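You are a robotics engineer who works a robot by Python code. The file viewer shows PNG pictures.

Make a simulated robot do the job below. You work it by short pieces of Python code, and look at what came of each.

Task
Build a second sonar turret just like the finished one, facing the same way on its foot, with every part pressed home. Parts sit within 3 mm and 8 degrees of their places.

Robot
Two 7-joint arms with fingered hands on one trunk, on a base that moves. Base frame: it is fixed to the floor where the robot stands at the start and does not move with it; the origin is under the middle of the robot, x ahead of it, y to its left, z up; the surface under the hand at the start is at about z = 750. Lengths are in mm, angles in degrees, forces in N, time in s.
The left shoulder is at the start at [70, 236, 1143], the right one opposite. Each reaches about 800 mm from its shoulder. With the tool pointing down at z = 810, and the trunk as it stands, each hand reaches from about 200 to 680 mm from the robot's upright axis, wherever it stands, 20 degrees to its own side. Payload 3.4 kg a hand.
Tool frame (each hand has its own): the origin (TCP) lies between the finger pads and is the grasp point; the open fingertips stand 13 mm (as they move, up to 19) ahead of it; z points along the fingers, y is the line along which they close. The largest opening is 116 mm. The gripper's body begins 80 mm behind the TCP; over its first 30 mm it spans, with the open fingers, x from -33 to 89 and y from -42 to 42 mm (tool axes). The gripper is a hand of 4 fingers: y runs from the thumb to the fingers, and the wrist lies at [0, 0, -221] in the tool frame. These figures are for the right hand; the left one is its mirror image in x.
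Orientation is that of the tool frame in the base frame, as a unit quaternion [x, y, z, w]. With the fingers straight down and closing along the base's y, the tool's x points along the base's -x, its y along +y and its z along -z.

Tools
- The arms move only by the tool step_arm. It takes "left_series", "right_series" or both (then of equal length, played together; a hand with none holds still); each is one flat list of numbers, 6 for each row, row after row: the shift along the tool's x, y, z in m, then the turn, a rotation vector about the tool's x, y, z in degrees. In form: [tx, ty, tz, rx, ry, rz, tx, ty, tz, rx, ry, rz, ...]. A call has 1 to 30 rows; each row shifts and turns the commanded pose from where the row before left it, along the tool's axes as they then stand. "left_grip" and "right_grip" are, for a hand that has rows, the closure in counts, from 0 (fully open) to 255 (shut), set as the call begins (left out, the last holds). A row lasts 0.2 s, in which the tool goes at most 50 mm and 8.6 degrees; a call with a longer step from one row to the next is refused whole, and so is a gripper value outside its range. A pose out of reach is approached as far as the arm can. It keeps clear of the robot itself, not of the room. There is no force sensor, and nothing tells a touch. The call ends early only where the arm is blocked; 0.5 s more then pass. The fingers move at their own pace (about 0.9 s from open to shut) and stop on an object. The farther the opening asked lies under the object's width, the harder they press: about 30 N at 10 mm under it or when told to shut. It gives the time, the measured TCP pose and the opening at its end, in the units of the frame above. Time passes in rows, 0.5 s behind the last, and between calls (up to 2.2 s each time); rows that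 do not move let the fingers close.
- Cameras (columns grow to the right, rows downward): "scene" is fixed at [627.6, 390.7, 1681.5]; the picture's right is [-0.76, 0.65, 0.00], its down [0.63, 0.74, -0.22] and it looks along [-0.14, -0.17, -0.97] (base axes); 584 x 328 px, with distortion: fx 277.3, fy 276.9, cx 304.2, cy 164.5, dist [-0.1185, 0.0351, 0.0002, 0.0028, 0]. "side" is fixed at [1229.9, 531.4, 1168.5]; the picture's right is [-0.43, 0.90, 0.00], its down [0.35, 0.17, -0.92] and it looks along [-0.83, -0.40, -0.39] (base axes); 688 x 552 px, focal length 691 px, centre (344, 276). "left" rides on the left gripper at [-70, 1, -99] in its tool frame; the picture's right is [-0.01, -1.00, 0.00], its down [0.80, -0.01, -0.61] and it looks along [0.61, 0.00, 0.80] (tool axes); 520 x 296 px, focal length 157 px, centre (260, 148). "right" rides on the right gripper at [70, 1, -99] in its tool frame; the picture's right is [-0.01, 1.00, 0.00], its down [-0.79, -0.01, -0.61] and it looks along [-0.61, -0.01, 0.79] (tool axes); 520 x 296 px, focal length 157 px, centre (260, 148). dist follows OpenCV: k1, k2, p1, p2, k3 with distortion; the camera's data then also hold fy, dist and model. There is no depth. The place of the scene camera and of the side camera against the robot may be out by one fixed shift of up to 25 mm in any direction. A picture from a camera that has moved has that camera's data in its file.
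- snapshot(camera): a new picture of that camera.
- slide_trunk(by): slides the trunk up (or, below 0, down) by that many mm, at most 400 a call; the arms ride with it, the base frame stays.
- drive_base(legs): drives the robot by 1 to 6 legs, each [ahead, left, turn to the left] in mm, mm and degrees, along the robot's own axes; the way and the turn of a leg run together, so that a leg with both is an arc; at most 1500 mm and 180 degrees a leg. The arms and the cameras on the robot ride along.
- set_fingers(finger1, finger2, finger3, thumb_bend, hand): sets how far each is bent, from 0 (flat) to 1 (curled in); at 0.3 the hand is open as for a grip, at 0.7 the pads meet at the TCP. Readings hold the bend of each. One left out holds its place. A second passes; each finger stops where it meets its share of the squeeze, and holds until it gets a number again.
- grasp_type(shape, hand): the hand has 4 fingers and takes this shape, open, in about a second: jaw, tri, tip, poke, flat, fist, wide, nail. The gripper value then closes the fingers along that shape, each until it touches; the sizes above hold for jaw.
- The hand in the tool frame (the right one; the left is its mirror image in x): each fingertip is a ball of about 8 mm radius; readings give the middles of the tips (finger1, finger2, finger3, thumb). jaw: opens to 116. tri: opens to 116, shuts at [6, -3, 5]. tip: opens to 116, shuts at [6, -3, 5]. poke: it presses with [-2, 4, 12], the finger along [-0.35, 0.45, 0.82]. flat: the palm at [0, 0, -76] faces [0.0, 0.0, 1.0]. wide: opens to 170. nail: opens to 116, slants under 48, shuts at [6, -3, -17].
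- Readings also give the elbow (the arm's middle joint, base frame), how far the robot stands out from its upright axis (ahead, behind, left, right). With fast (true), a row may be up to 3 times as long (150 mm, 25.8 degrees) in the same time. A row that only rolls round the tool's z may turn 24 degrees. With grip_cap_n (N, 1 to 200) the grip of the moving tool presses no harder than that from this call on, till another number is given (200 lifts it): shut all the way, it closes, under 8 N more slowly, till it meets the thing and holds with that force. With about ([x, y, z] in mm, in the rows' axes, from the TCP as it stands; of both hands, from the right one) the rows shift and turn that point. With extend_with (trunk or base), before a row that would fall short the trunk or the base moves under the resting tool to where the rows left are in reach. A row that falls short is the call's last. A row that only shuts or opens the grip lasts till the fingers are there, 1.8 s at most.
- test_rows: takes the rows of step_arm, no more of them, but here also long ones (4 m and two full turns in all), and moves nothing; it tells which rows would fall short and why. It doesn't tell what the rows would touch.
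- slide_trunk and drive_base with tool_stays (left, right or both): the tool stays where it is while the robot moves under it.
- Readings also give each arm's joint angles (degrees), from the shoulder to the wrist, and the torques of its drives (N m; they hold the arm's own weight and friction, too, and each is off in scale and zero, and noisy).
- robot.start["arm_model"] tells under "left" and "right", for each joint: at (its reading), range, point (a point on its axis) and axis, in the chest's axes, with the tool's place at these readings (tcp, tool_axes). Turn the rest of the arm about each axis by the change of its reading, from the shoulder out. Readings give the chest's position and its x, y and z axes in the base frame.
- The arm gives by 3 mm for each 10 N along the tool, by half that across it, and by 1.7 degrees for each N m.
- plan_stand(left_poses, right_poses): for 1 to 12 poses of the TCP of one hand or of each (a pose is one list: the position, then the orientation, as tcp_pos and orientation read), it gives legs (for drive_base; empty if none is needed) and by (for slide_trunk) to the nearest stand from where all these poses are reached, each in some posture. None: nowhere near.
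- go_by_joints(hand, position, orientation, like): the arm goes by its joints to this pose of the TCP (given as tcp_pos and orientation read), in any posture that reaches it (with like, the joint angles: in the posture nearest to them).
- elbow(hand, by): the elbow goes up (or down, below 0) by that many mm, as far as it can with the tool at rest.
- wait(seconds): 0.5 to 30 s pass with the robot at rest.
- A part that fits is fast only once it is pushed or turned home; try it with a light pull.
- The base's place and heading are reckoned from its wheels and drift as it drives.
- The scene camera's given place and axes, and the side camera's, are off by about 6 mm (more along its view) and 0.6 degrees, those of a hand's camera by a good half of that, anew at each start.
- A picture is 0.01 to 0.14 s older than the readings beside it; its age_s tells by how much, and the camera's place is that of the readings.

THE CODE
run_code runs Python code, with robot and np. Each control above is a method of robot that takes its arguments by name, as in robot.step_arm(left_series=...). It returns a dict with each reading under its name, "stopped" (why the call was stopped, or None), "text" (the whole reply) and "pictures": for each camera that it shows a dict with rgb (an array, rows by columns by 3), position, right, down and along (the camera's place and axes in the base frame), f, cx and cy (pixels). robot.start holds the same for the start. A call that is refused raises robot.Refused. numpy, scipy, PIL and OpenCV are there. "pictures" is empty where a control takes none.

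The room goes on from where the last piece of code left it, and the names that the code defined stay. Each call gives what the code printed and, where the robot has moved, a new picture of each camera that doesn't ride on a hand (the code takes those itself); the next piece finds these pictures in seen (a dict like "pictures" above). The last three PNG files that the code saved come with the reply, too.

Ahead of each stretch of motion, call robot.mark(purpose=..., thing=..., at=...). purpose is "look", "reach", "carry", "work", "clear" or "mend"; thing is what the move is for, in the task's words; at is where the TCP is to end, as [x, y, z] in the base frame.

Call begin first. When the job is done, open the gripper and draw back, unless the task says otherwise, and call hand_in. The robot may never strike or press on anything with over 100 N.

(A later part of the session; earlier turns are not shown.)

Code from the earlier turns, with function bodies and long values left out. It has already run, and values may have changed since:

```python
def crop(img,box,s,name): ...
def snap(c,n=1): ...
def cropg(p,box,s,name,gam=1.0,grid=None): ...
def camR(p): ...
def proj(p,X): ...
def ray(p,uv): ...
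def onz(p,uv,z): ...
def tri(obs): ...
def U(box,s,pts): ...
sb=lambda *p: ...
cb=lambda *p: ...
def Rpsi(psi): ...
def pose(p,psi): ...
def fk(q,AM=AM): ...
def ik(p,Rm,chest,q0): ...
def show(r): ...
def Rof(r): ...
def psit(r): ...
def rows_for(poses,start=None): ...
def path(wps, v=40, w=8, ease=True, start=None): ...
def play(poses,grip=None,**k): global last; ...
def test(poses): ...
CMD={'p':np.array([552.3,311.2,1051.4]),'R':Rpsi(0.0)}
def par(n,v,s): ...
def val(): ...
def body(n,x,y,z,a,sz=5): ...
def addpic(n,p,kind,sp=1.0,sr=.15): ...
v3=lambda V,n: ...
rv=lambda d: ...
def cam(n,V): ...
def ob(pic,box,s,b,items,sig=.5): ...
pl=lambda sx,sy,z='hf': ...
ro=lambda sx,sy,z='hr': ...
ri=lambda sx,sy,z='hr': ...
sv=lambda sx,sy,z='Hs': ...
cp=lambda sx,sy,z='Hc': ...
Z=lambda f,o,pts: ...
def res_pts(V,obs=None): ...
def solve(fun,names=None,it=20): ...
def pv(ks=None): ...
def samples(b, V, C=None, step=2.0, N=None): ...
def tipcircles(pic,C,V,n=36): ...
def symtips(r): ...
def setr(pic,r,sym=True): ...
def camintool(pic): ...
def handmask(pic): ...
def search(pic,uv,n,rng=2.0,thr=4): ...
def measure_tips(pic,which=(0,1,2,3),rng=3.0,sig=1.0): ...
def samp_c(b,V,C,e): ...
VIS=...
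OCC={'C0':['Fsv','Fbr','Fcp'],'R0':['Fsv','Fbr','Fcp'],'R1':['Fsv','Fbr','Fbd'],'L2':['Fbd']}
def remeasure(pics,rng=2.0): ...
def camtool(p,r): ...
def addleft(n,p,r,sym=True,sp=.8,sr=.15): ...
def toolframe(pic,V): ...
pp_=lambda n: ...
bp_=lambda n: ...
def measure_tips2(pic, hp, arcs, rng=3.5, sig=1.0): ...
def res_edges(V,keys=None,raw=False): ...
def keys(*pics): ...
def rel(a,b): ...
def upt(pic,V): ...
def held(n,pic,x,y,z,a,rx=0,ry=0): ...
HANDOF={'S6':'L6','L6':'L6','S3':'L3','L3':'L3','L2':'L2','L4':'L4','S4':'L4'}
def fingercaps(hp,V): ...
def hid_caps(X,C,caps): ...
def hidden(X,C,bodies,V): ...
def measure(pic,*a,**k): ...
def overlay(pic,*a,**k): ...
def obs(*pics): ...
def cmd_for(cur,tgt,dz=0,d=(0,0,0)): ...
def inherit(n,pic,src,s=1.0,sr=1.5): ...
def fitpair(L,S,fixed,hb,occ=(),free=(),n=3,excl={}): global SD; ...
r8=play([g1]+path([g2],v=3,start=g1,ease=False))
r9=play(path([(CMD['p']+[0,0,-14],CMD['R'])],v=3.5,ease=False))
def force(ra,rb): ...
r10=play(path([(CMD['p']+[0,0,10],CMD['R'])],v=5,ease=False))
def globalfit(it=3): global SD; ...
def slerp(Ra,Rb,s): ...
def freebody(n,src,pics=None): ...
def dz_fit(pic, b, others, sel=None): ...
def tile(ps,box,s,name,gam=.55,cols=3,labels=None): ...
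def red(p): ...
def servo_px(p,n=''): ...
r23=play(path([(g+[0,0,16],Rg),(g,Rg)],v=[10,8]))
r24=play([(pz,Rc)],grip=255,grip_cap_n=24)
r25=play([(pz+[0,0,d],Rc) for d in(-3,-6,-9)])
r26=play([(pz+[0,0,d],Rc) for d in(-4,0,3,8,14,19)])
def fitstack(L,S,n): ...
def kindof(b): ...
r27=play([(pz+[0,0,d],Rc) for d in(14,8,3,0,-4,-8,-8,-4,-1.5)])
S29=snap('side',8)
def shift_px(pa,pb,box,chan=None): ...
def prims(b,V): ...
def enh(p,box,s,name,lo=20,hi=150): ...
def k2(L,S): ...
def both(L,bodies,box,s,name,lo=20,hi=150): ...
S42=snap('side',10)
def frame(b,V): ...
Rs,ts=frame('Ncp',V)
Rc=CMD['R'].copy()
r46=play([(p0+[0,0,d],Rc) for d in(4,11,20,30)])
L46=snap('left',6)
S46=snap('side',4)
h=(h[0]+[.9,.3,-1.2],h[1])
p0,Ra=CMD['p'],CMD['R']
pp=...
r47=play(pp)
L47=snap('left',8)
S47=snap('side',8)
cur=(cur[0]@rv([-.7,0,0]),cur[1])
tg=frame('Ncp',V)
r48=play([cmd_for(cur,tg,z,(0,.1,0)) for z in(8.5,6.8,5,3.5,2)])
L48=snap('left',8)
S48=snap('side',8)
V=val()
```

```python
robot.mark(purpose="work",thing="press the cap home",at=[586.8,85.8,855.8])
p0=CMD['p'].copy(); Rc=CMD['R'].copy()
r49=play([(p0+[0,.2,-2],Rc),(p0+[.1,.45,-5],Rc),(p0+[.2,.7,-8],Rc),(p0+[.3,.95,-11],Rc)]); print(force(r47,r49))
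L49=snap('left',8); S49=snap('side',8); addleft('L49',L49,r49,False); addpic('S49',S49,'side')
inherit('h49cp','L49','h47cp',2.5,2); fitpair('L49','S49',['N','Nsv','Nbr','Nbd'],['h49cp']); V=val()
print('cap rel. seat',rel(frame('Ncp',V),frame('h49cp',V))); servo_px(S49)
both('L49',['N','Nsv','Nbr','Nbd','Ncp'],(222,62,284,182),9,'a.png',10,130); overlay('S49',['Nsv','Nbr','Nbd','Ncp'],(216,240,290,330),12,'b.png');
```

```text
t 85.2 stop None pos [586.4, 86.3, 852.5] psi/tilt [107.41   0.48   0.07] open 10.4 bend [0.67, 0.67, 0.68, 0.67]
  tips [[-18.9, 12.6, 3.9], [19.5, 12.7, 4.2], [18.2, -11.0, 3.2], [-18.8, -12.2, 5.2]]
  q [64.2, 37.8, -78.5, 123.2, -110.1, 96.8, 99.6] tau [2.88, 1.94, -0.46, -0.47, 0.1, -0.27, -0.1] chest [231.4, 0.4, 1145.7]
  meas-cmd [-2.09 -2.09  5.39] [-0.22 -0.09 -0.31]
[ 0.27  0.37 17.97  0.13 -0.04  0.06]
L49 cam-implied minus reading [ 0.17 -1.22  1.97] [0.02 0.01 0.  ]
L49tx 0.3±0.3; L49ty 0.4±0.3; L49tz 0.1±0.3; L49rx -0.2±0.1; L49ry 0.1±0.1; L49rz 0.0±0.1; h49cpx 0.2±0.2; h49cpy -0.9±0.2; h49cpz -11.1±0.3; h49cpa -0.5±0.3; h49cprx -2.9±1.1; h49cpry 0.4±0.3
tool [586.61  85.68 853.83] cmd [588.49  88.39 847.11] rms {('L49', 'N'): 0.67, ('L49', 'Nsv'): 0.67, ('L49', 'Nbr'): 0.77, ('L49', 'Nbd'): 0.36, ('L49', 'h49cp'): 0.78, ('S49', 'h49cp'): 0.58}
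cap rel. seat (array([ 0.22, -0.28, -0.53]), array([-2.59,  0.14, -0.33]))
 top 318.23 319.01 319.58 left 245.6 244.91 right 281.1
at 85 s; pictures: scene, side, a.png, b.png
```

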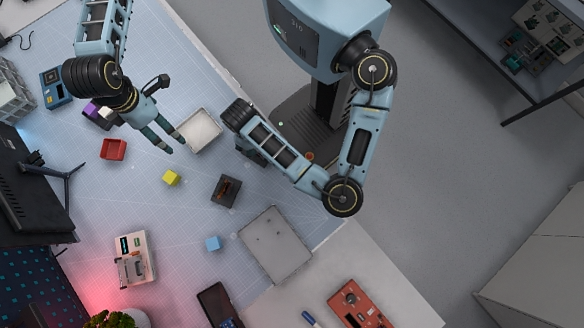

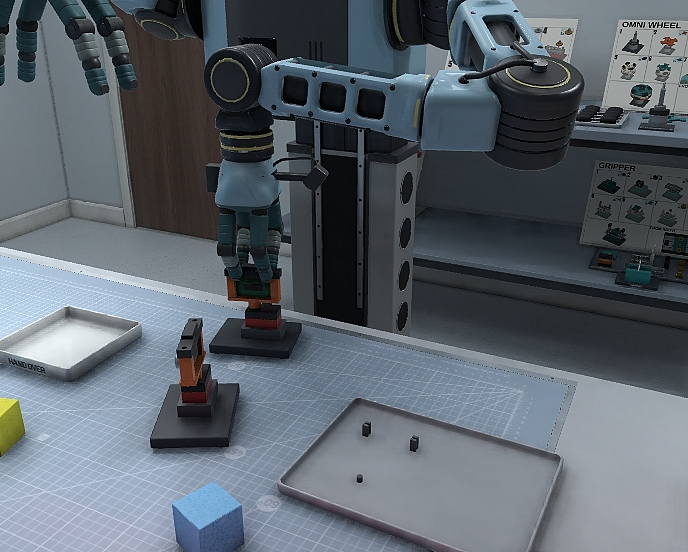

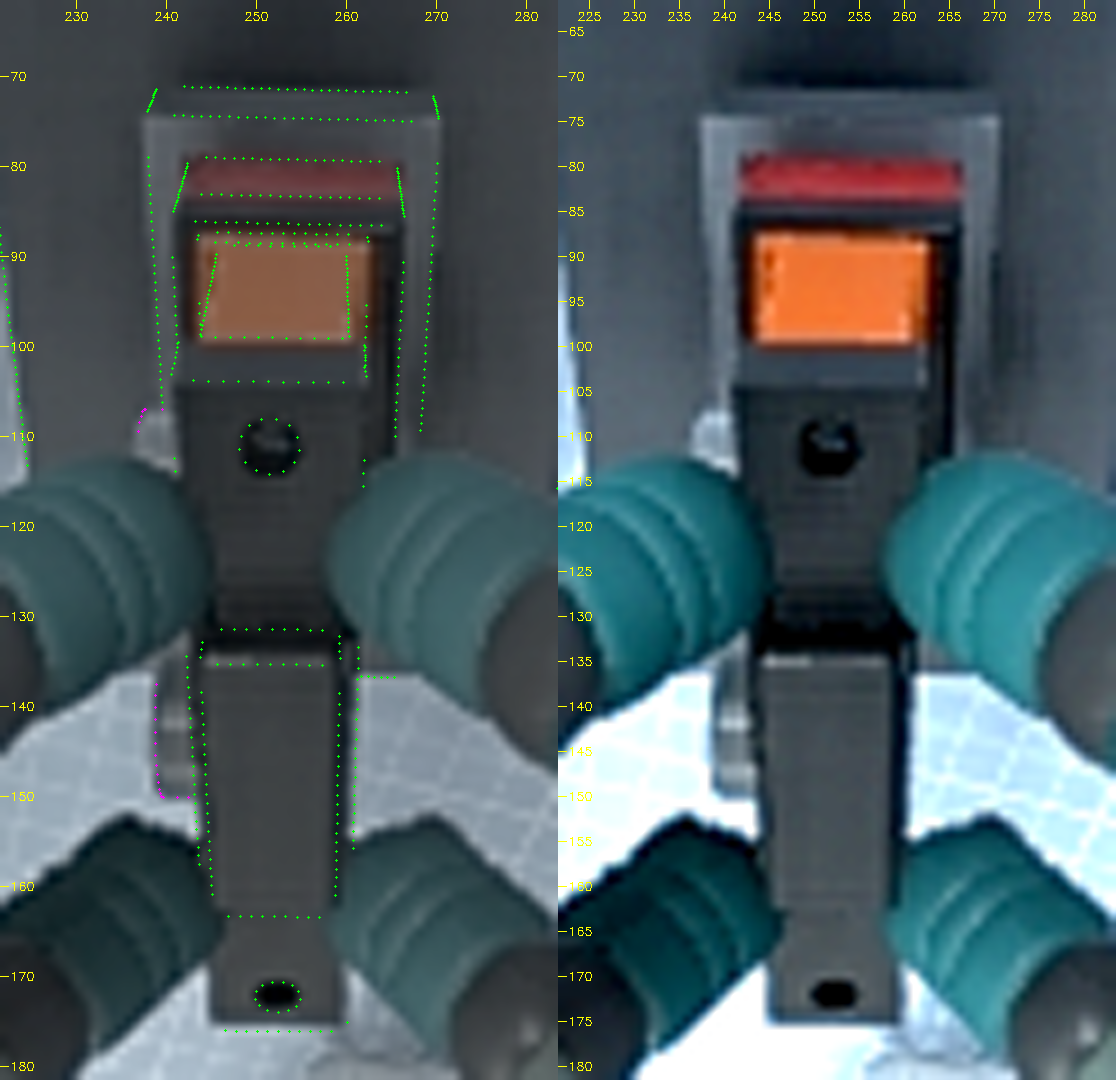

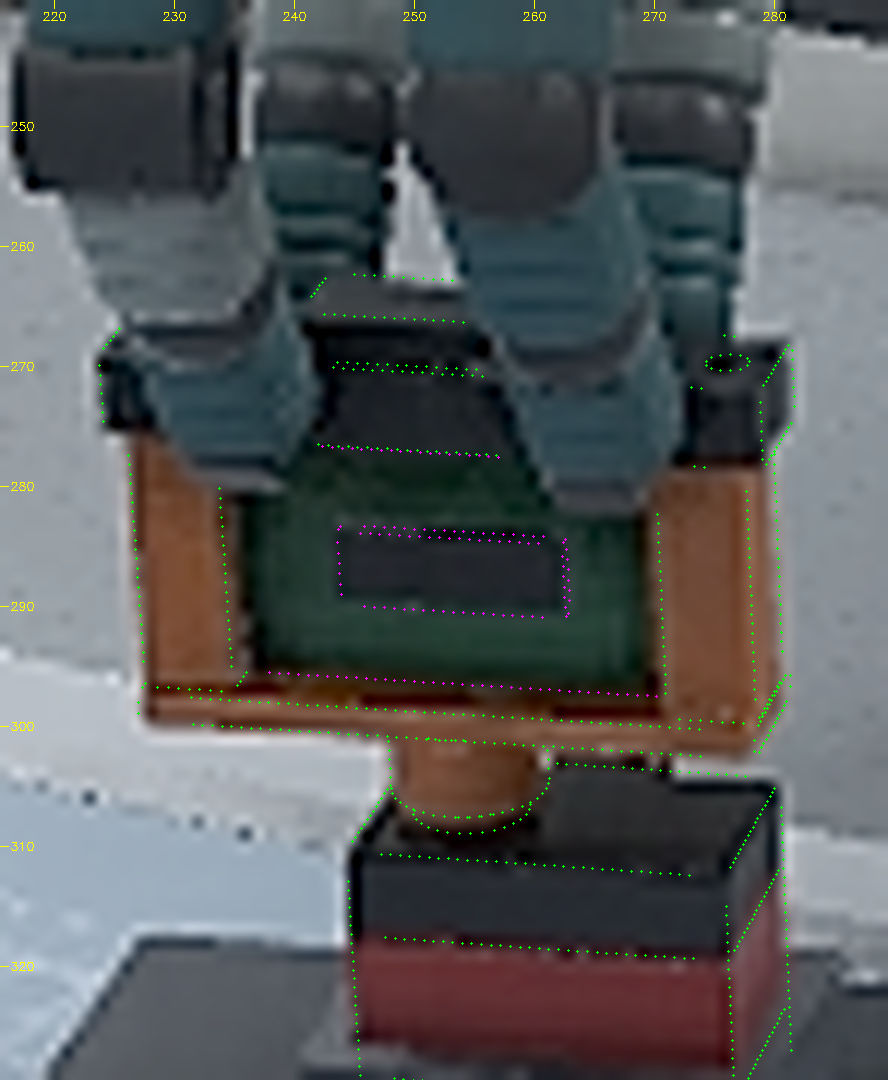

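```python
robot.mark(purpose="work",thing="light pull on the cap",at=[586.8,85.8,855.8])
r50=play([(p0+[.15,.6,-7],Rc),(p0+[0,.25,-3.8],Rc),(p0+[0,.2,-1.8],Rc)]); print(force(r47,r50))
L50=snap('left',6); S50=snap('side',8); addleft('L50',L50,r50,False); addpic('S50',S50,'side'); servo_px(S50)
for n,b in(('cap',(276,264,284,279)),('bracket',(222,283,284,304)),('servo',(241,313,284,326)),('foot',(204,314,232,356))): print(n,shift_px(S49,S50,b,'red' if n=='servo' else None))
tile([S48,S49,S50],(218,255,288,335),6,'a.png',labels=['48','49','50'])
```

```text
t 86.1 stop None pos [585.2, 85.8, 855.0] psi/tilt [107.41   0.25  -0.04] open 10.3 bend [0.67, 0.67, 0.68, 0.67]
  tips [[-18.9, 12.6, 3.9], [19.5, 12.7, 4.2], [19.1, -11.8, 3.6], [-18.8, -12.2, 5.2]]
  q [64.5, 37.8, -78.2, 123.3, -109.6, 97.2, 99.7] tau [7.84, 1.11, 4.58, 0.98, -0.15, 0.01, 0.0] chest [234.3, 1.3, 1145.7]
  meas-cmd [-2.99 -1.84 -1.31] [-0.34  0.14 -0.31]
[-0.42  0.34  0.54 -0.16 -0.04 -0.04]
L50 cam-implied minus reading [ 1.8   0.37 -0.  ] [ 0.14 -0.05 -0.06]
 top 318.3 319.03 319.68 left 245.67 244.91 right 281.11
cap [0.03 0.  ]
bracket [-0.01 -0.01]
servo [-0.05  0.07]
foot [ 0.   -0.01]
at 86 s; pictures: scene, side, a.png
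```

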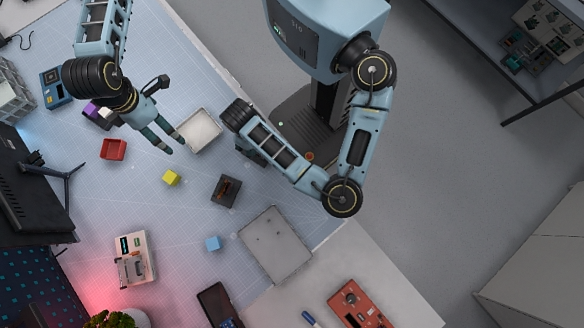

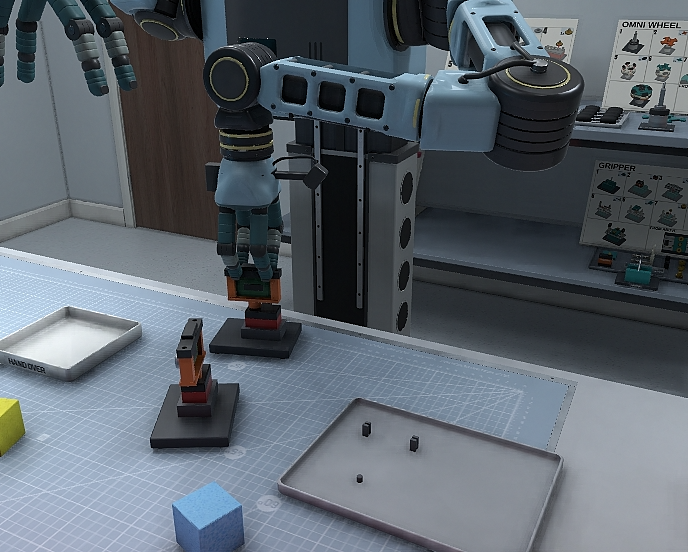

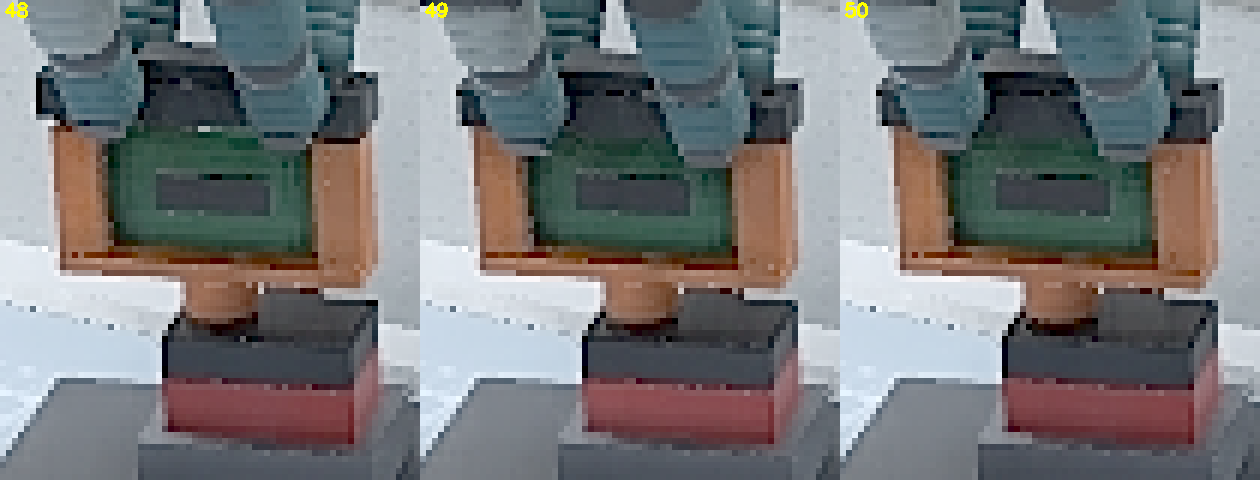

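```python
r51=play([(p0+[0,.2,-.8],Rc),(p0+[0,.2,0],Rc)]); print(force(r47,r51))
L51=snap('left',6); S51=snap('side',8); addleft('L51',L51,r51,False); addpic('S51',S51,'side'); servo_px(S51)
for n,b in(('cap',(276,264,284,279)),('bracket',(222,283,284,304)),('servo',(241,313,284,326)),('foot',(204,314,232,356))): print(n,shift_px(S49,S51,b,'red' if n=='servo' else None))
tile([S49,S50,S51],(218,255,288,335),6,'a.png',labels=['49','50','51'])
```

```text
t 86.8 stop None pos [585.7, 85.3, 856.5] psi/tilt [107.41   0.25  -0.04] open 10.5 bend [0.67, 0.67, 0.68, 0.67]
  tips [[-18.9, 12.6, 3.9], [19.5, 12.7, 4.2], [19.1, -11.8, 3.6], [-18.8, -12.2, 5.2]]
  q [64.6, 37.7, -78.1, 123.4, -109.5, 97.3, 99.8] tau [8.99, 0.16, 5.38, 1.29, 0.03, 0.14, -0.02] chest [234.7, 1.3, 1145.9]
  meas-cmd [-2.49 -2.34 -1.61] [-0.34  0.14 -0.31]
[-1.22  3.32 -3.67 -0.93 -0.42 -0.03]
L51 cam-implied minus reading [ 0.23 -1.1  -0.24] [ 0.16  0.   -0.04]
 top 317.76 318.44 318.97 left 245.12 244.24 right 281.01
cap [-0.23 -0.65]
bracket [-0.43 -0.64]
servo [-0.28 -0.53]
foot [ 0.   -0.05]
at 87 s; pictures: scene, side, a.png
```

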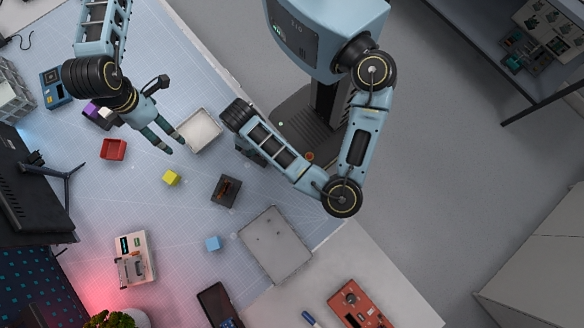

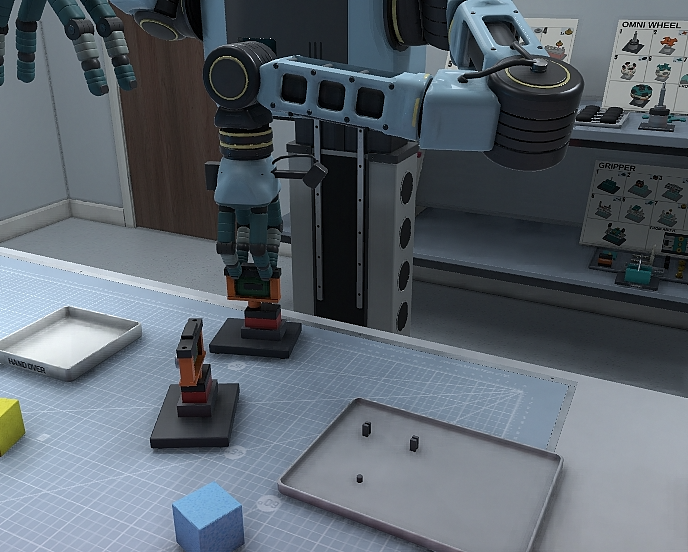

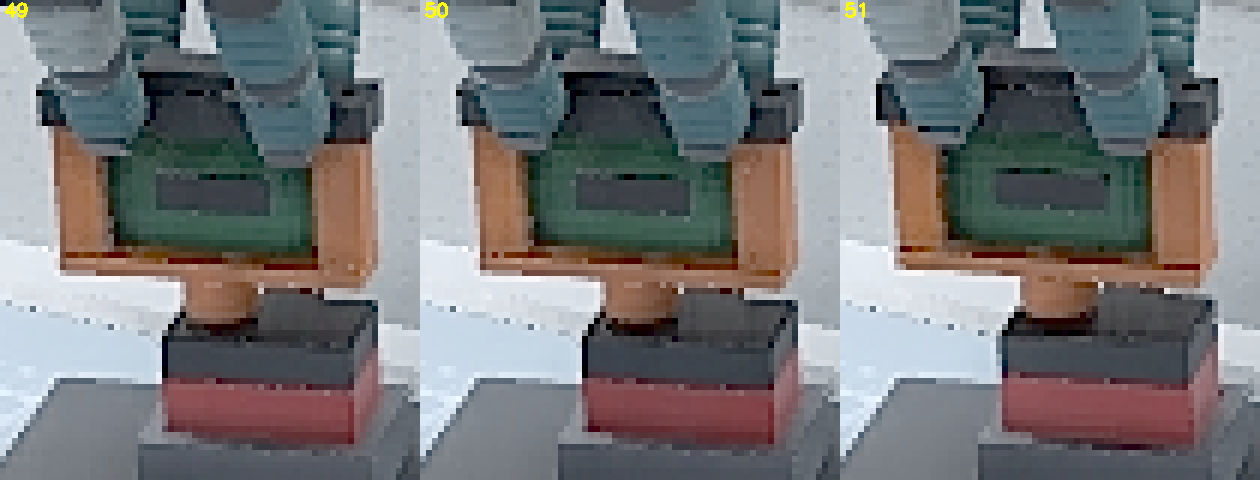

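```python
robot.mark(purpose="clear",thing="cap",at=[586.8,85.8,855.5])
r52=play([(p0+[0,.2,-1.5],Rc),(p0+[0,.2,-1.5],Rc)],grip=152,grip_cap_n=24)
V=val(); Rs,ts=frame('Nsv',V); g=ts+Rs@[0,0,30.6]+[1.4,1.8,.5]; Rg=Rpsi(107.2); print(g)
robot.mark(purpose="reach",thing="servo, to press it home",at=[float(x) for x in ts+Rs@[0,0,30.6]])
r53=play(path([(g+[0,0,30],Rg),(g,Rg)],v=[16,12]))
L53=snap('left',4); S53=snap('side',6); addleft('L53',L53,r53); addpic('S53',S53,'side')
HANDOF['L53']='L53'; VIS['L53']=['N','Nsv','Nbr','Ncp']; OCC['L53']=['Nbd']
for i in range(2): remeasure(['L53'],3-i); solve(lambda V:res_edges(V,keys('L53')),pp_('L53'),6)
V=val(); print(rel(upt('L53',V),frame('Nsv',V)))
overlay('L53',['N','Nsv','Nbr','Nbd','Ncp'],(180,70,330,280),5,'a.png');cropg(S53,(205,230,310,345),9,'b.png',.6);
```

```text
t 87.8 stop None pos [587.1, 85.3, 857.0] psi/tilt [107.41   0.39   0.14] open 45.6 bend [0.55, 0.55, 0.55, 0.54]
  tips [[-18.8, 29.9, 4.6], [18.9, 30.0, 4.8], [19.5, -29.5, 4.8], [-18.7, -31.1, 5.3]]
  q [64.5, 37.7, -78.2, 123.3, -109.6, 97.2, 99.8] tau [8.27, 0.07, 4.67, 1.02, -0.02, 0.04, -0.05] chest [234.6, 1.3, 1145.9]
  meas-cmd [-1.09 -2.34  0.39] [-0.16  0.   -0.31]
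[584.6   96.8  796.37]
t 89.5 stop None pos [583.4, 94.6, 797.2] psi/tilt [106.99  -0.2   -0.28] open 47.0 bend [0.54, 0.54, 0.54, 0.54]
  tips [[-19.2, 31.5, 5.2], [19.2, 33.0, 3.8], [19.1, -31.3, 4.9], [-18.7, -31.6, 4.7]]
  q [58.7, 39.8, -83.1, 120.6, -117.3, 90.3, 96.4] tau [7.54, 1.3, 4.48, 1.52, -0.08, -0.08, -0.06] chest [234.5, 1.4, 1145.9]
  meas-cmd [-1.2  -2.2   0.83] [-0.28  0.2  -0.21]
L53 cam-implied minus reading [-0.68  0.38  0.04] [ 0.11 -0.05  0.03]
(array([  0.08,   0.44, -30.83]), array([ 0.11,  0.33, -0.32]))
at 90 s; pictures: scene, side, a.png, b.png
```

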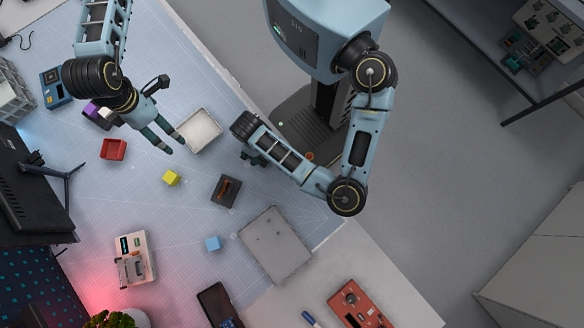

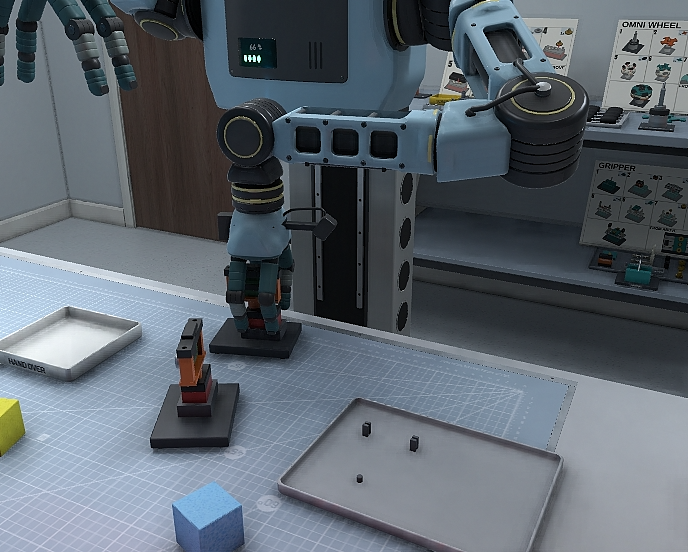

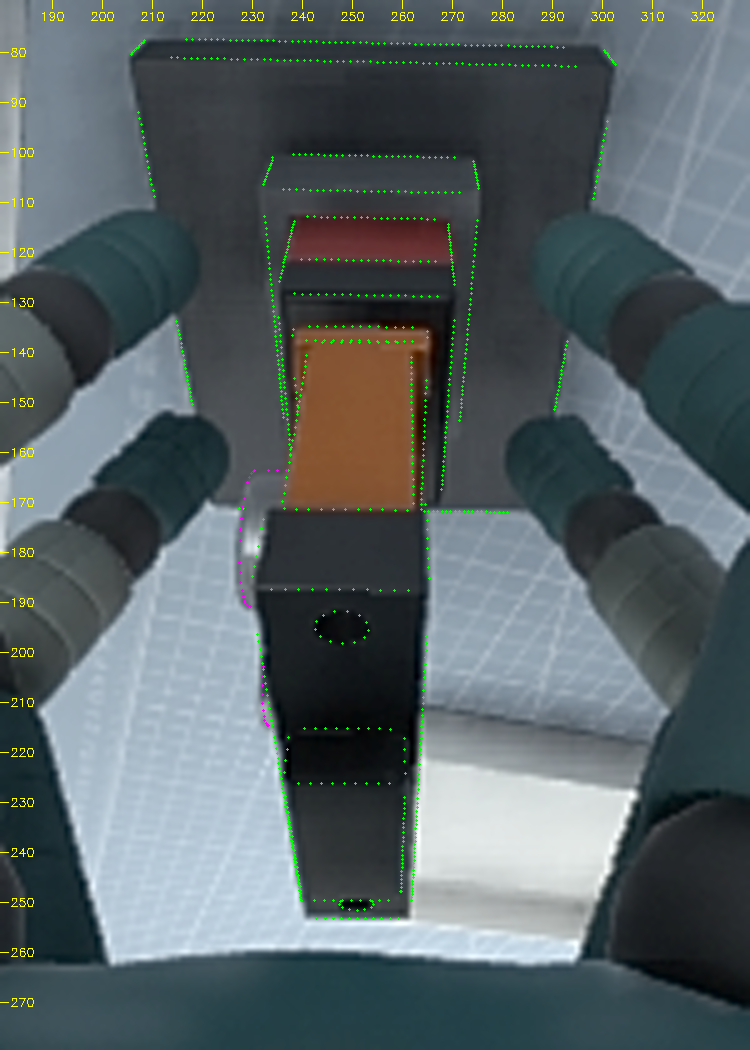

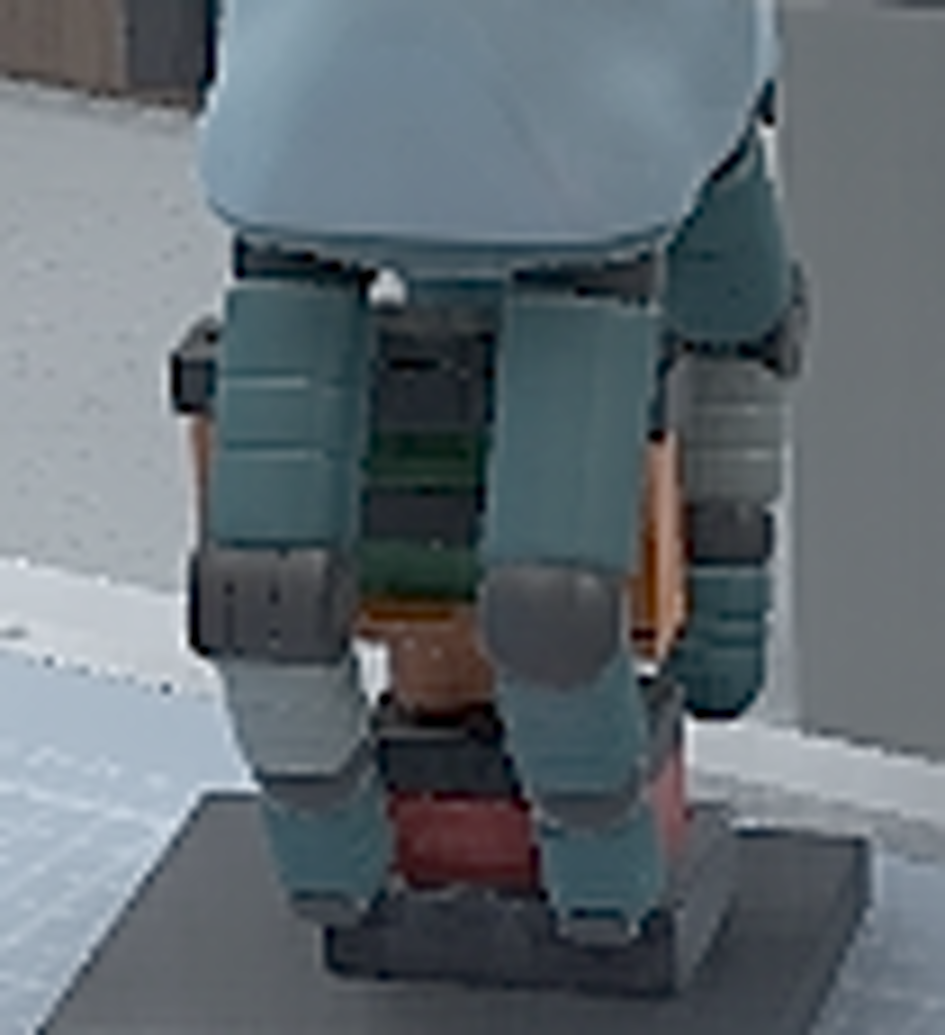

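```python
robot.mark(purpose="work",thing="press the servo home",at=[583.2,95,796])
pz=CMD['p'].copy(); Rc=CMD['R'].copy()
print(pz)
r54=play([(pz,Rc)],grip=255,grip_cap_n=24)
print(r54['text'][:1500])
print(force(r53,r54))
S54=snap('side',3)
print(servo_px(S54))
```

```text
[584.6   96.8  796.37]
t 91.6 stop None pos [583.8, 94.8, 796.7] psi/tilt [106.99  -0.2   -0.28] open 20.4 bend [0.63, 0.63, 0.65, 0.63]
  tips [[-19.5, 18.0, 4.7], [19.2, 18.1, 4.5], [19.1, -15.9, 3.7], [-19.3, -15.8, 3.4]]
  q [58.7, 39.8, -83.1, 120.6, -117.4, 90.2, 96.4] tau [7.9, 0.63, 4.7, 2.04, 0.4, 0.02, -0.03] chest [234.5, 0.1, 1144.9]
  meas-cmd [-0.8  -2.    0.33] [-0.28  0.2  -0.21]
time: 91.6
left_tcp_pos: [583.8, 94.8, 796.7]
left_orientation: [0.804, -0.595, 0.0, 0.003]
left_opening: 20.4
left_shape: tri
left_bend: [0.63, 0.63, 0.65, 0.63]
left_fingertips: [[-19.5, 18.0, 4.7], [19.2, 18.1, 4.5], [19.1, -15.9, 3.7], [-19.3, -15.8, 3.4]]
left_joint angles: [58.7, 39.8, -83.1, 120.6, -117.4, 90.2, 96.4]
left_joint torques: [7.9, 0.63, 4.7, 2.04, 0.4, 0.02, -0.03]
left_elbow: [498.9, 389.4, 1026.2]
right_tcp_pos: [741.7, -18.7, 1088.5]
right_orientation: [0.001, 1.0, 0.0, -0.001]
right_opening: 115.7
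right_shape: jaw
right_bend: [0.3, 0.3, 0.3, 0.3]
right_fingertips: [[18.9, 65.7, 5.2], [-18.6, 66.2, 5.0], [-18.9, -65.5, 5.2], [19.6, -65.5, 5.3]]
right_joint angles: [123.2, 7.5, -109.7, 65.8, -54.4, 91.5, 142.9]
right_joint torques: [12.51, 1.05, 4.5, -3.77, 0.05, 0.13, -0.01]
right_elbow: [534.3, -247.1, 1285.9]
left joints allow a turn about the tool's z of: [270.0, -90.0]
trunk travel left (down, up): [-650.0, 290.0]
robot x, y, heading: [227.9, -1.5, 0.1]
stands out: [560.0, 263.0, 453.0, 318.0]
chest position: [234.5, 0.1, 1144.9]
chest axes: [[1.0, -0.003, -0.0032], [0.003, 1.0, -0.0006], [0.0032, 0.0006, 1.0]]
[ 0.36  1.55 -2.75 -0.36 -0.41 -0.03]
 top 316.18 317.89 315.97 left 241.8 245.93 right 279.48
None
at 92 s; pictures: scene, side
```

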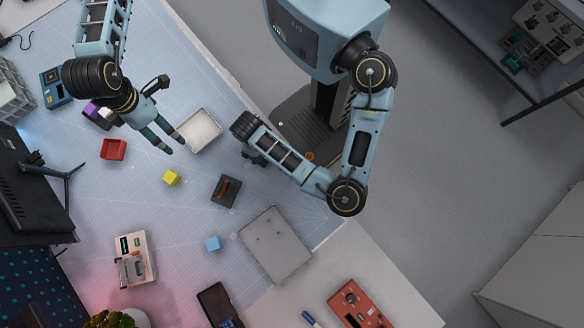

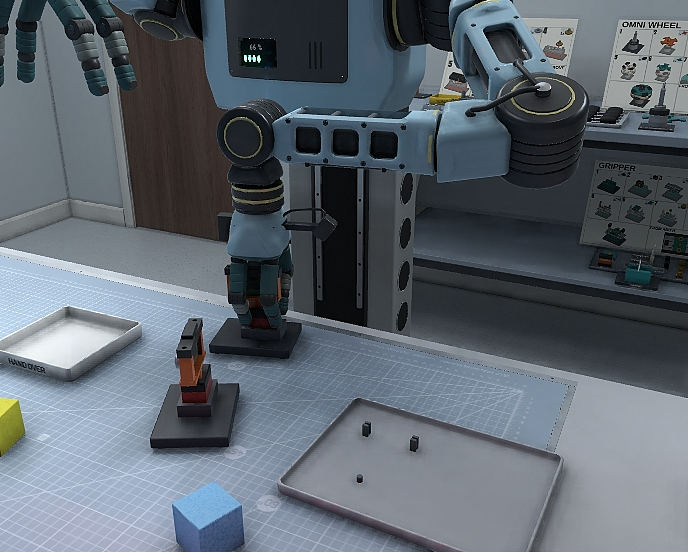

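```python
import re
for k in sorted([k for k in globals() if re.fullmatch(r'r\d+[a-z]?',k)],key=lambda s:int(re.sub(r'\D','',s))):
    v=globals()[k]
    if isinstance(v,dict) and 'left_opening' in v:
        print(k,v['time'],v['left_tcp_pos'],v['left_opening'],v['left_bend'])
from PIL import Image
im=np.clip(S54['rgb'],0,255).astype(np.uint8)
c=Image.fromarray(im[240:370,200:315]).resize((920,1040),Image.LANCZOS)
c=Image.fromarray((255*(np.asarray(c)/255.)**0.6).astype(np.uint8)); c.save('a.png')
```

```text
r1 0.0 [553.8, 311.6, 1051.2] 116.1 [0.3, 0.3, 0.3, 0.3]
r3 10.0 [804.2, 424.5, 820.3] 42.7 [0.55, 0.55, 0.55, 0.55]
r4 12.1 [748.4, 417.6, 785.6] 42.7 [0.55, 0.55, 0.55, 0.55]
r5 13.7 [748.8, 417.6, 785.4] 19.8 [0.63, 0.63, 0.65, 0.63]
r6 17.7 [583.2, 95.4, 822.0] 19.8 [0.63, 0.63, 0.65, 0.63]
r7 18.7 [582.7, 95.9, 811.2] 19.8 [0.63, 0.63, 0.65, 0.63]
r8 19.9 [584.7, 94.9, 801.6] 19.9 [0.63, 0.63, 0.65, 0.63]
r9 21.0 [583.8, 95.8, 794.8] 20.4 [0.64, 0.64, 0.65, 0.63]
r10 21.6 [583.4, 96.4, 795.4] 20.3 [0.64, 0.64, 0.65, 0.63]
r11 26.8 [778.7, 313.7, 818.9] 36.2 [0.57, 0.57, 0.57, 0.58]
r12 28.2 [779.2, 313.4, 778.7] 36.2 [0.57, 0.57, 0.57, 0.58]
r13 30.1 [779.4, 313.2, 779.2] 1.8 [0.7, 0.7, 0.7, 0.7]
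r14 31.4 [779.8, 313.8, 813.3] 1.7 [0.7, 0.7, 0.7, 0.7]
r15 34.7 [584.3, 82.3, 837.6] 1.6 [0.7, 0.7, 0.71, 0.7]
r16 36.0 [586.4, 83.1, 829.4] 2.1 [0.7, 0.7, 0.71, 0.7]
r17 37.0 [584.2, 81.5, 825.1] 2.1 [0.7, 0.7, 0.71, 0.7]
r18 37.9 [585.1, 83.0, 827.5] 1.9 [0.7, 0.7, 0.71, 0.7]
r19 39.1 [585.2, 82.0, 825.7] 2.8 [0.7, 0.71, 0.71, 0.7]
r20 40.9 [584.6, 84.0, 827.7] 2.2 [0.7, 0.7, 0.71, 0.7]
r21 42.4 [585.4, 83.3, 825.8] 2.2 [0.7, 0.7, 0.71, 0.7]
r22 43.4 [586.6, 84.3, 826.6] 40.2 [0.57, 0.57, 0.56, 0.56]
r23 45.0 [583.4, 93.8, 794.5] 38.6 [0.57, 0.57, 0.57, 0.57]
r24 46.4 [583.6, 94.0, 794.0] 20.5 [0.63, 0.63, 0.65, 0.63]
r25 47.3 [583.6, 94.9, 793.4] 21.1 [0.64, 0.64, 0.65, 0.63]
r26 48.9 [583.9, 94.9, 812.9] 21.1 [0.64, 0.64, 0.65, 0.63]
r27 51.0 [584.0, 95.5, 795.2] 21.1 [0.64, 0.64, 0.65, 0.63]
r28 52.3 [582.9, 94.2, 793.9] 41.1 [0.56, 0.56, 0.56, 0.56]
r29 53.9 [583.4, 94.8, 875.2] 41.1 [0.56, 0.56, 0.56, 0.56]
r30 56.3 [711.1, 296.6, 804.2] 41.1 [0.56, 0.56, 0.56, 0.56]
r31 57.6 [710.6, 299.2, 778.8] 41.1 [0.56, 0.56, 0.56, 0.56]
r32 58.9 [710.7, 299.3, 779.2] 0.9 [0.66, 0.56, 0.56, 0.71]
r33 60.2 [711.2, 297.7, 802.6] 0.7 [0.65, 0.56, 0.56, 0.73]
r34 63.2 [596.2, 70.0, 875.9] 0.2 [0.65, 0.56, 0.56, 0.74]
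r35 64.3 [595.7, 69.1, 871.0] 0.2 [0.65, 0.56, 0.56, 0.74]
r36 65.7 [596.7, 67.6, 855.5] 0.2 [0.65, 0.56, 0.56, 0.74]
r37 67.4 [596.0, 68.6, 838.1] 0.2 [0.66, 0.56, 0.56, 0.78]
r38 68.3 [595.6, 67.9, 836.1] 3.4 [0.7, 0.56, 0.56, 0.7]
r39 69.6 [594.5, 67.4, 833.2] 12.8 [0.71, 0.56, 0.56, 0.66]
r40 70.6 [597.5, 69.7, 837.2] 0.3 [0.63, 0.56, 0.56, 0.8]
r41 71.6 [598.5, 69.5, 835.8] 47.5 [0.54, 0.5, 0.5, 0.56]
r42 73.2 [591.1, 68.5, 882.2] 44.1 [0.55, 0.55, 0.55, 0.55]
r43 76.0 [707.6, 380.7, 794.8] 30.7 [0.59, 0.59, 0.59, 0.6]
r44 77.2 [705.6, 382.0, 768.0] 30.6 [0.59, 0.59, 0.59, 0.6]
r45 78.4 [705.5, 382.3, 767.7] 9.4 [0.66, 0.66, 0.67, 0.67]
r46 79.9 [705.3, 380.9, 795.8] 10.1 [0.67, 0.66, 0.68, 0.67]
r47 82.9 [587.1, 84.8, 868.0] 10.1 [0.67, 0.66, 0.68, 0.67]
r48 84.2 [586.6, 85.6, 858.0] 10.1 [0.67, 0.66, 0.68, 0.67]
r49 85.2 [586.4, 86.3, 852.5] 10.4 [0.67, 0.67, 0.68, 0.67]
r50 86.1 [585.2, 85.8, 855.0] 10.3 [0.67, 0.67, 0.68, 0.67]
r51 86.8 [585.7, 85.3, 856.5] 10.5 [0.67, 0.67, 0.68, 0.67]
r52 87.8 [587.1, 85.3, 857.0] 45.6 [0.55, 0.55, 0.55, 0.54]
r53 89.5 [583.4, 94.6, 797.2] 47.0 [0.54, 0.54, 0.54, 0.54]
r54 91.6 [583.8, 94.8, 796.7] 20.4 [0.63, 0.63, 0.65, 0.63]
at 92 s; pictures: a.png
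```

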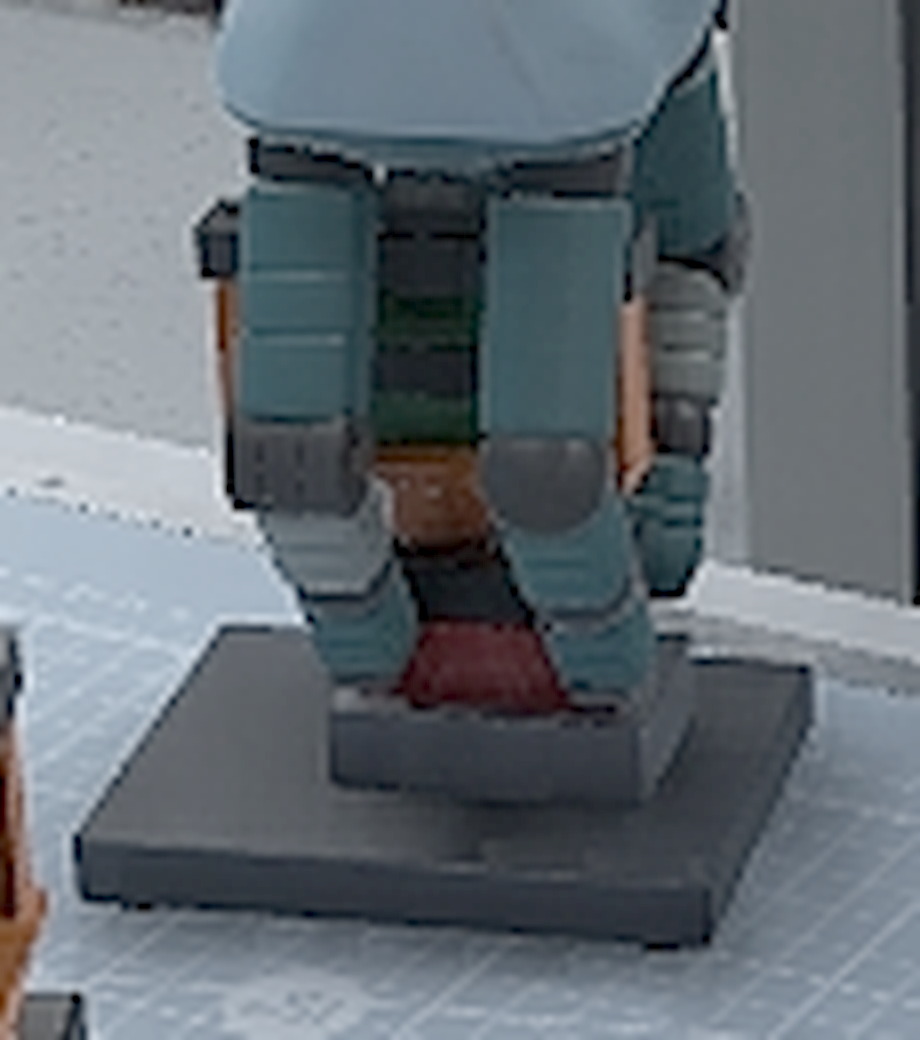

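```python
r55=play([(pz+[0,0,d],Rc) for d in (-3,-6,-9)])
print(force(r53,r55))
S55=snap('side',3)
```

```text
t 92.5 stop None pos [582.1, 94.8, 795.3] psi/tilt [107.09   0.14  -0.39] open 21.2 bend [0.64, 0.64, 0.65, 0.63]
  tips [[-19.0, 16.7, 3.7], [19.2, 18.1, 4.5], [19.1, -15.9, 3.7], [-18.9, -16.3, 3.2]]
  q [58.5, 39.8, -83.2, 120.4, -117.7, 89.8, 96.2] tau [2.58, 0.57, -0.16, 0.48, 0.8, -0.93, -0.08] chest [232.5, 1.7, 1146.7]
  meas-cmd [-2.5  -2.    7.93] [-0.39 -0.14 -0.11]
[ 1.65  3.75 15.55  0.18 -0.31  0.02]
at 92 s; pictures: scene, side
```

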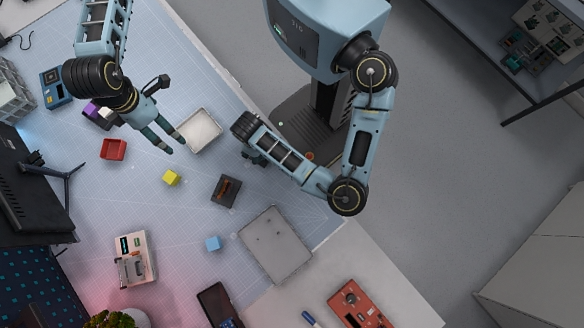

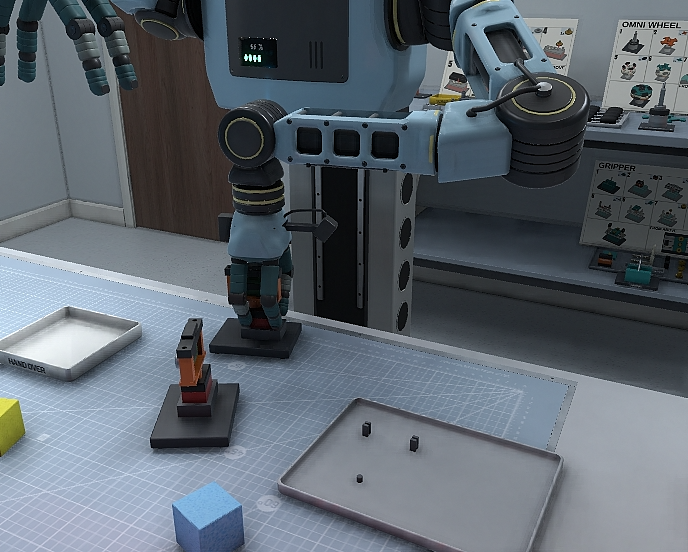

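```python
print(force(r8,r9)); print(force(r8,r10)); print(force(r23,r24)); print(force(r23,r25)); print(force(r24,r25)); print(force(r23,r26)); print(force(r23,r27)); print(force(r54,r55))
print(CMD)
```

```text
[-1.36  2.52 13.34 -0.1   0.11  0.08]
[-0.82 -0.88 -6.81  0.09 -0.23 -0.  ]
[ 0.87 -1.02 -2.04  0.17 -0.07  0.  ]
[ 2.09  0.26 14.99  0.22  0.06  0.07]
[ 1.23  1.28 17.03  0.06  0.12  0.07]
[-1.9   1.56 -9.11 -0.41 -0.62 -0.  ]
[-0.52  2.82 -6.34 -0.23 -0.3  -0.05]
[ 1.32  2.2  18.3   0.54  0.1   0.05]
{'p': array([584.6 ,  96.8 , 787.37]), 'R': array([[ 0.3 , -0.96,  0.  ],
       [-0.96, -0.3 ,  0.  ],
       [ 0.  ,  0.  , -1.  ]])}
at 92 s; pictures: none, as the robot has not moved
```

```python
robot.mark(purpose="work",thing="try the servo with a light pull",at=[583.5,95,798])
r56=play([(pz+[0,0,d],Rc) for d in (-3,3)])
print(force(r53,r56), force(r54,r56))
S56=snap('side',3)
for nm,box,ch in [('footL',(207,338,228,356),None),('footR',(280,338,304,360),None),('pocket',(238,329,288,342),None),('servo',(252,313,266,323),'red'),('hand',(228,215,292,262),None)]:
    print(nm,shift_px(S54,S55,box,ch),shift_px(S54,S56,box,ch),shift_px(S55,S56,box,ch))
ims=[Image.fromarray((255*(np.clip(S['rgb'][285:365,202:310],0,255)/255.)**0.6).astype(np.uint8)).resize((648,480),Image.LANCZOS) for S in (S54,S55,S56)]
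o=Image.new('RGB',(648*2,960)); o.paste(ims[0],(0,0)); o.paste(ims[1],(648,0)); o.paste(ims[2],(0,480)); o.save('a.png')
```

```text
t 93.4 stop None pos [581.1, 94.0, 796.3] psi/tilt [107.09  -0.2   -0.28] open 21.0 bend [0.64, 0.64, 0.65, 0.63]
  tips [[-19.1, 18.5, 4.3], [19.2, 18.1, 4.5], [19.1, -15.9, 3.7], [-18.9, -16.3, 3.2]]
  q [58.6, 39.9, -82.9, 120.9, -117.3, 90.5, 96.6] tau [9.86, -0.36, 6.14, 2.51, 0.14, 0.1, -0.05] chest [235.9, -0.2, 1143.6]
  meas-cmd [-3.5  -2.8  -3.07] [-0.28  0.2  -0.11]
[-1.3   4.49 -7.77 -1.14 -0.54 -0.01] [-1.66  2.94 -5.01 -0.78 -0.13  0.02]
footL [ 0.02 -0.01] [ 0.54 -0.86] [ 0.49 -0.86]
footR [-0.06 -0.01] [ 0.34 -1.43] [ 0.45 -1.42]
pocket [-0.02  0.16] [ 0.45 -1.4 ] [ 0.43 -1.44]
servo [0.36 0.42] [ 0.45 -0.78] [ 0.14 -1.17]
hand [0.57 0.85] [ 0.36 -0.9 ] [-0.15 -1.74]
at 93 s; pictures: scene, side, a.png
```

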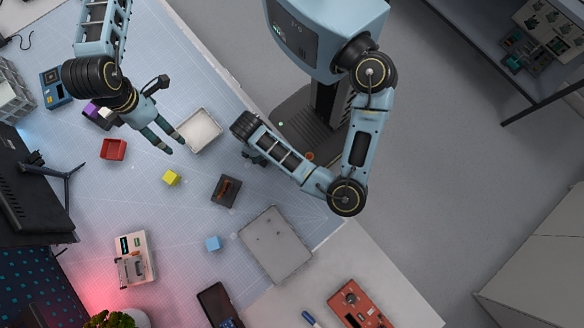

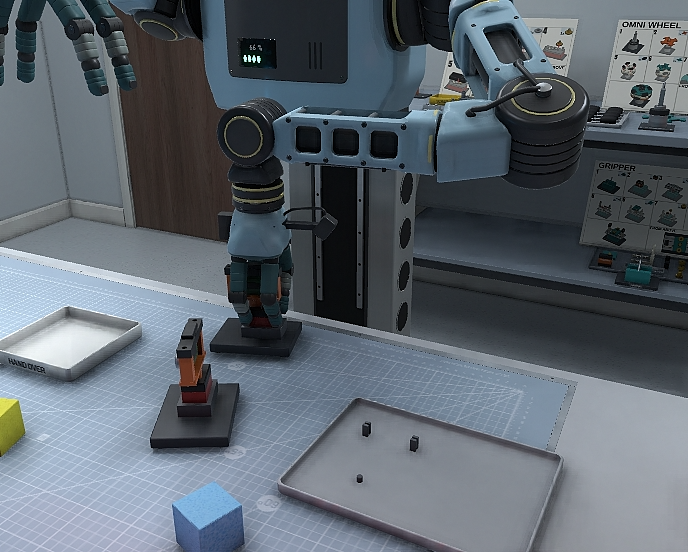

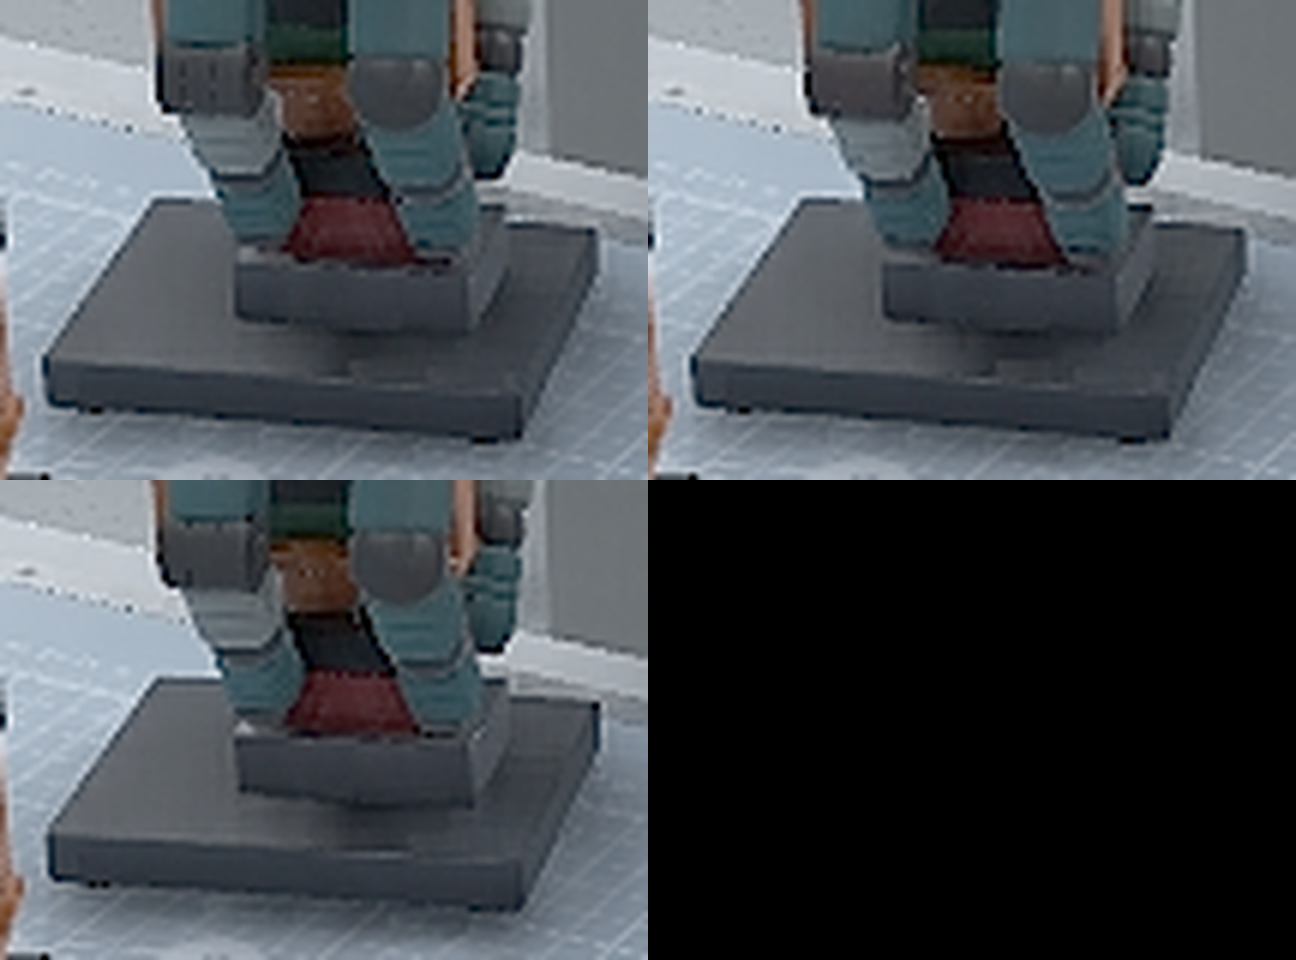

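```python
robot.mark(purpose="clear",thing="the finished second turret",at=[584,96,895])
r57=play([(pz+[0,0,-1],Rc)])
rows=[(pz+[0,0,-1],Rc)]*2+[(pz+[0,0,d],Rc) for d in (3,12,28,50,74,92,100)]
r58=play(rows,grip=146)
S58=snap('side',5)
servo_px(S58,'now'); servo_px(S29,'S29 locked'); servo_px(S42,'S42 loose')
ims=[Image.fromarray((255*(np.clip(S['rgb'][230:365,202:310],0,255)/255.)**0.6).astype(np.uint8)).resize((648,810),Image.LANCZOS) for S in (S42,S58)]
o=Image.new('RGB',(648*2,810)); o.paste(ims[0],(0,0)); o.paste(ims[1],(648,0)); o.save('a.png')
```

```text
t 94.0 stop None pos [581.8, 94.8, 795.8] psi/tilt [106.99  -0.11  -0.34] open 21.2 bend [0.64, 0.64, 0.65, 0.63]
  tips [[-18.3, 16.4, 4.4], [19.2, 18.1, 4.5], [19.1, -15.9, 3.7], [-18.9, -16.3, 3.2]]
  q [58.5, 39.9, -83.0, 120.6, -117.4, 90.2, 96.3] tau [8.26, 0.2, 5.75, 1.79, 0.09, -0.58, -0.09] chest [235.8, 1.2, 1144.1]
  meas-cmd [-2.8  -2.    0.43] [-0.34  0.11 -0.21]
t 97.1 stop None pos [582.7, 94.3, 895.6] psi/tilt [106.99  -0.04  -0.25] open 50.0 bend [0.53, 0.53, 0.53, 0.53]
  tips [[-18.8, 33.5, 4.3], [18.9, 33.1, 3.4], [19.3, -31.8, 4.8], [-18.2, -33.7, 5.2]]
  q [69.0, 39.8, -74.3, 126.5, -102.0, 100.6, 100.5] tau [8.71, 0.21, 4.88, 0.48, 0.09, 0.15, -0.06] chest [234.7, 1.1, 1142.6]
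  meas-cmd [-1.9  -2.5  -0.77] [-0.25  0.04 -0.21]
now top 317.67 318.24 319.01 left 246.01 245.06 right 281.89
S29 locked top 318.03 318.73 319.32 left 245.74 244.95 right 281.13
S42 loose top 318.28 318.91 319.52 left 245.69 244.94 right 281.17
at 97 s; pictures: scene, side, a.png
```

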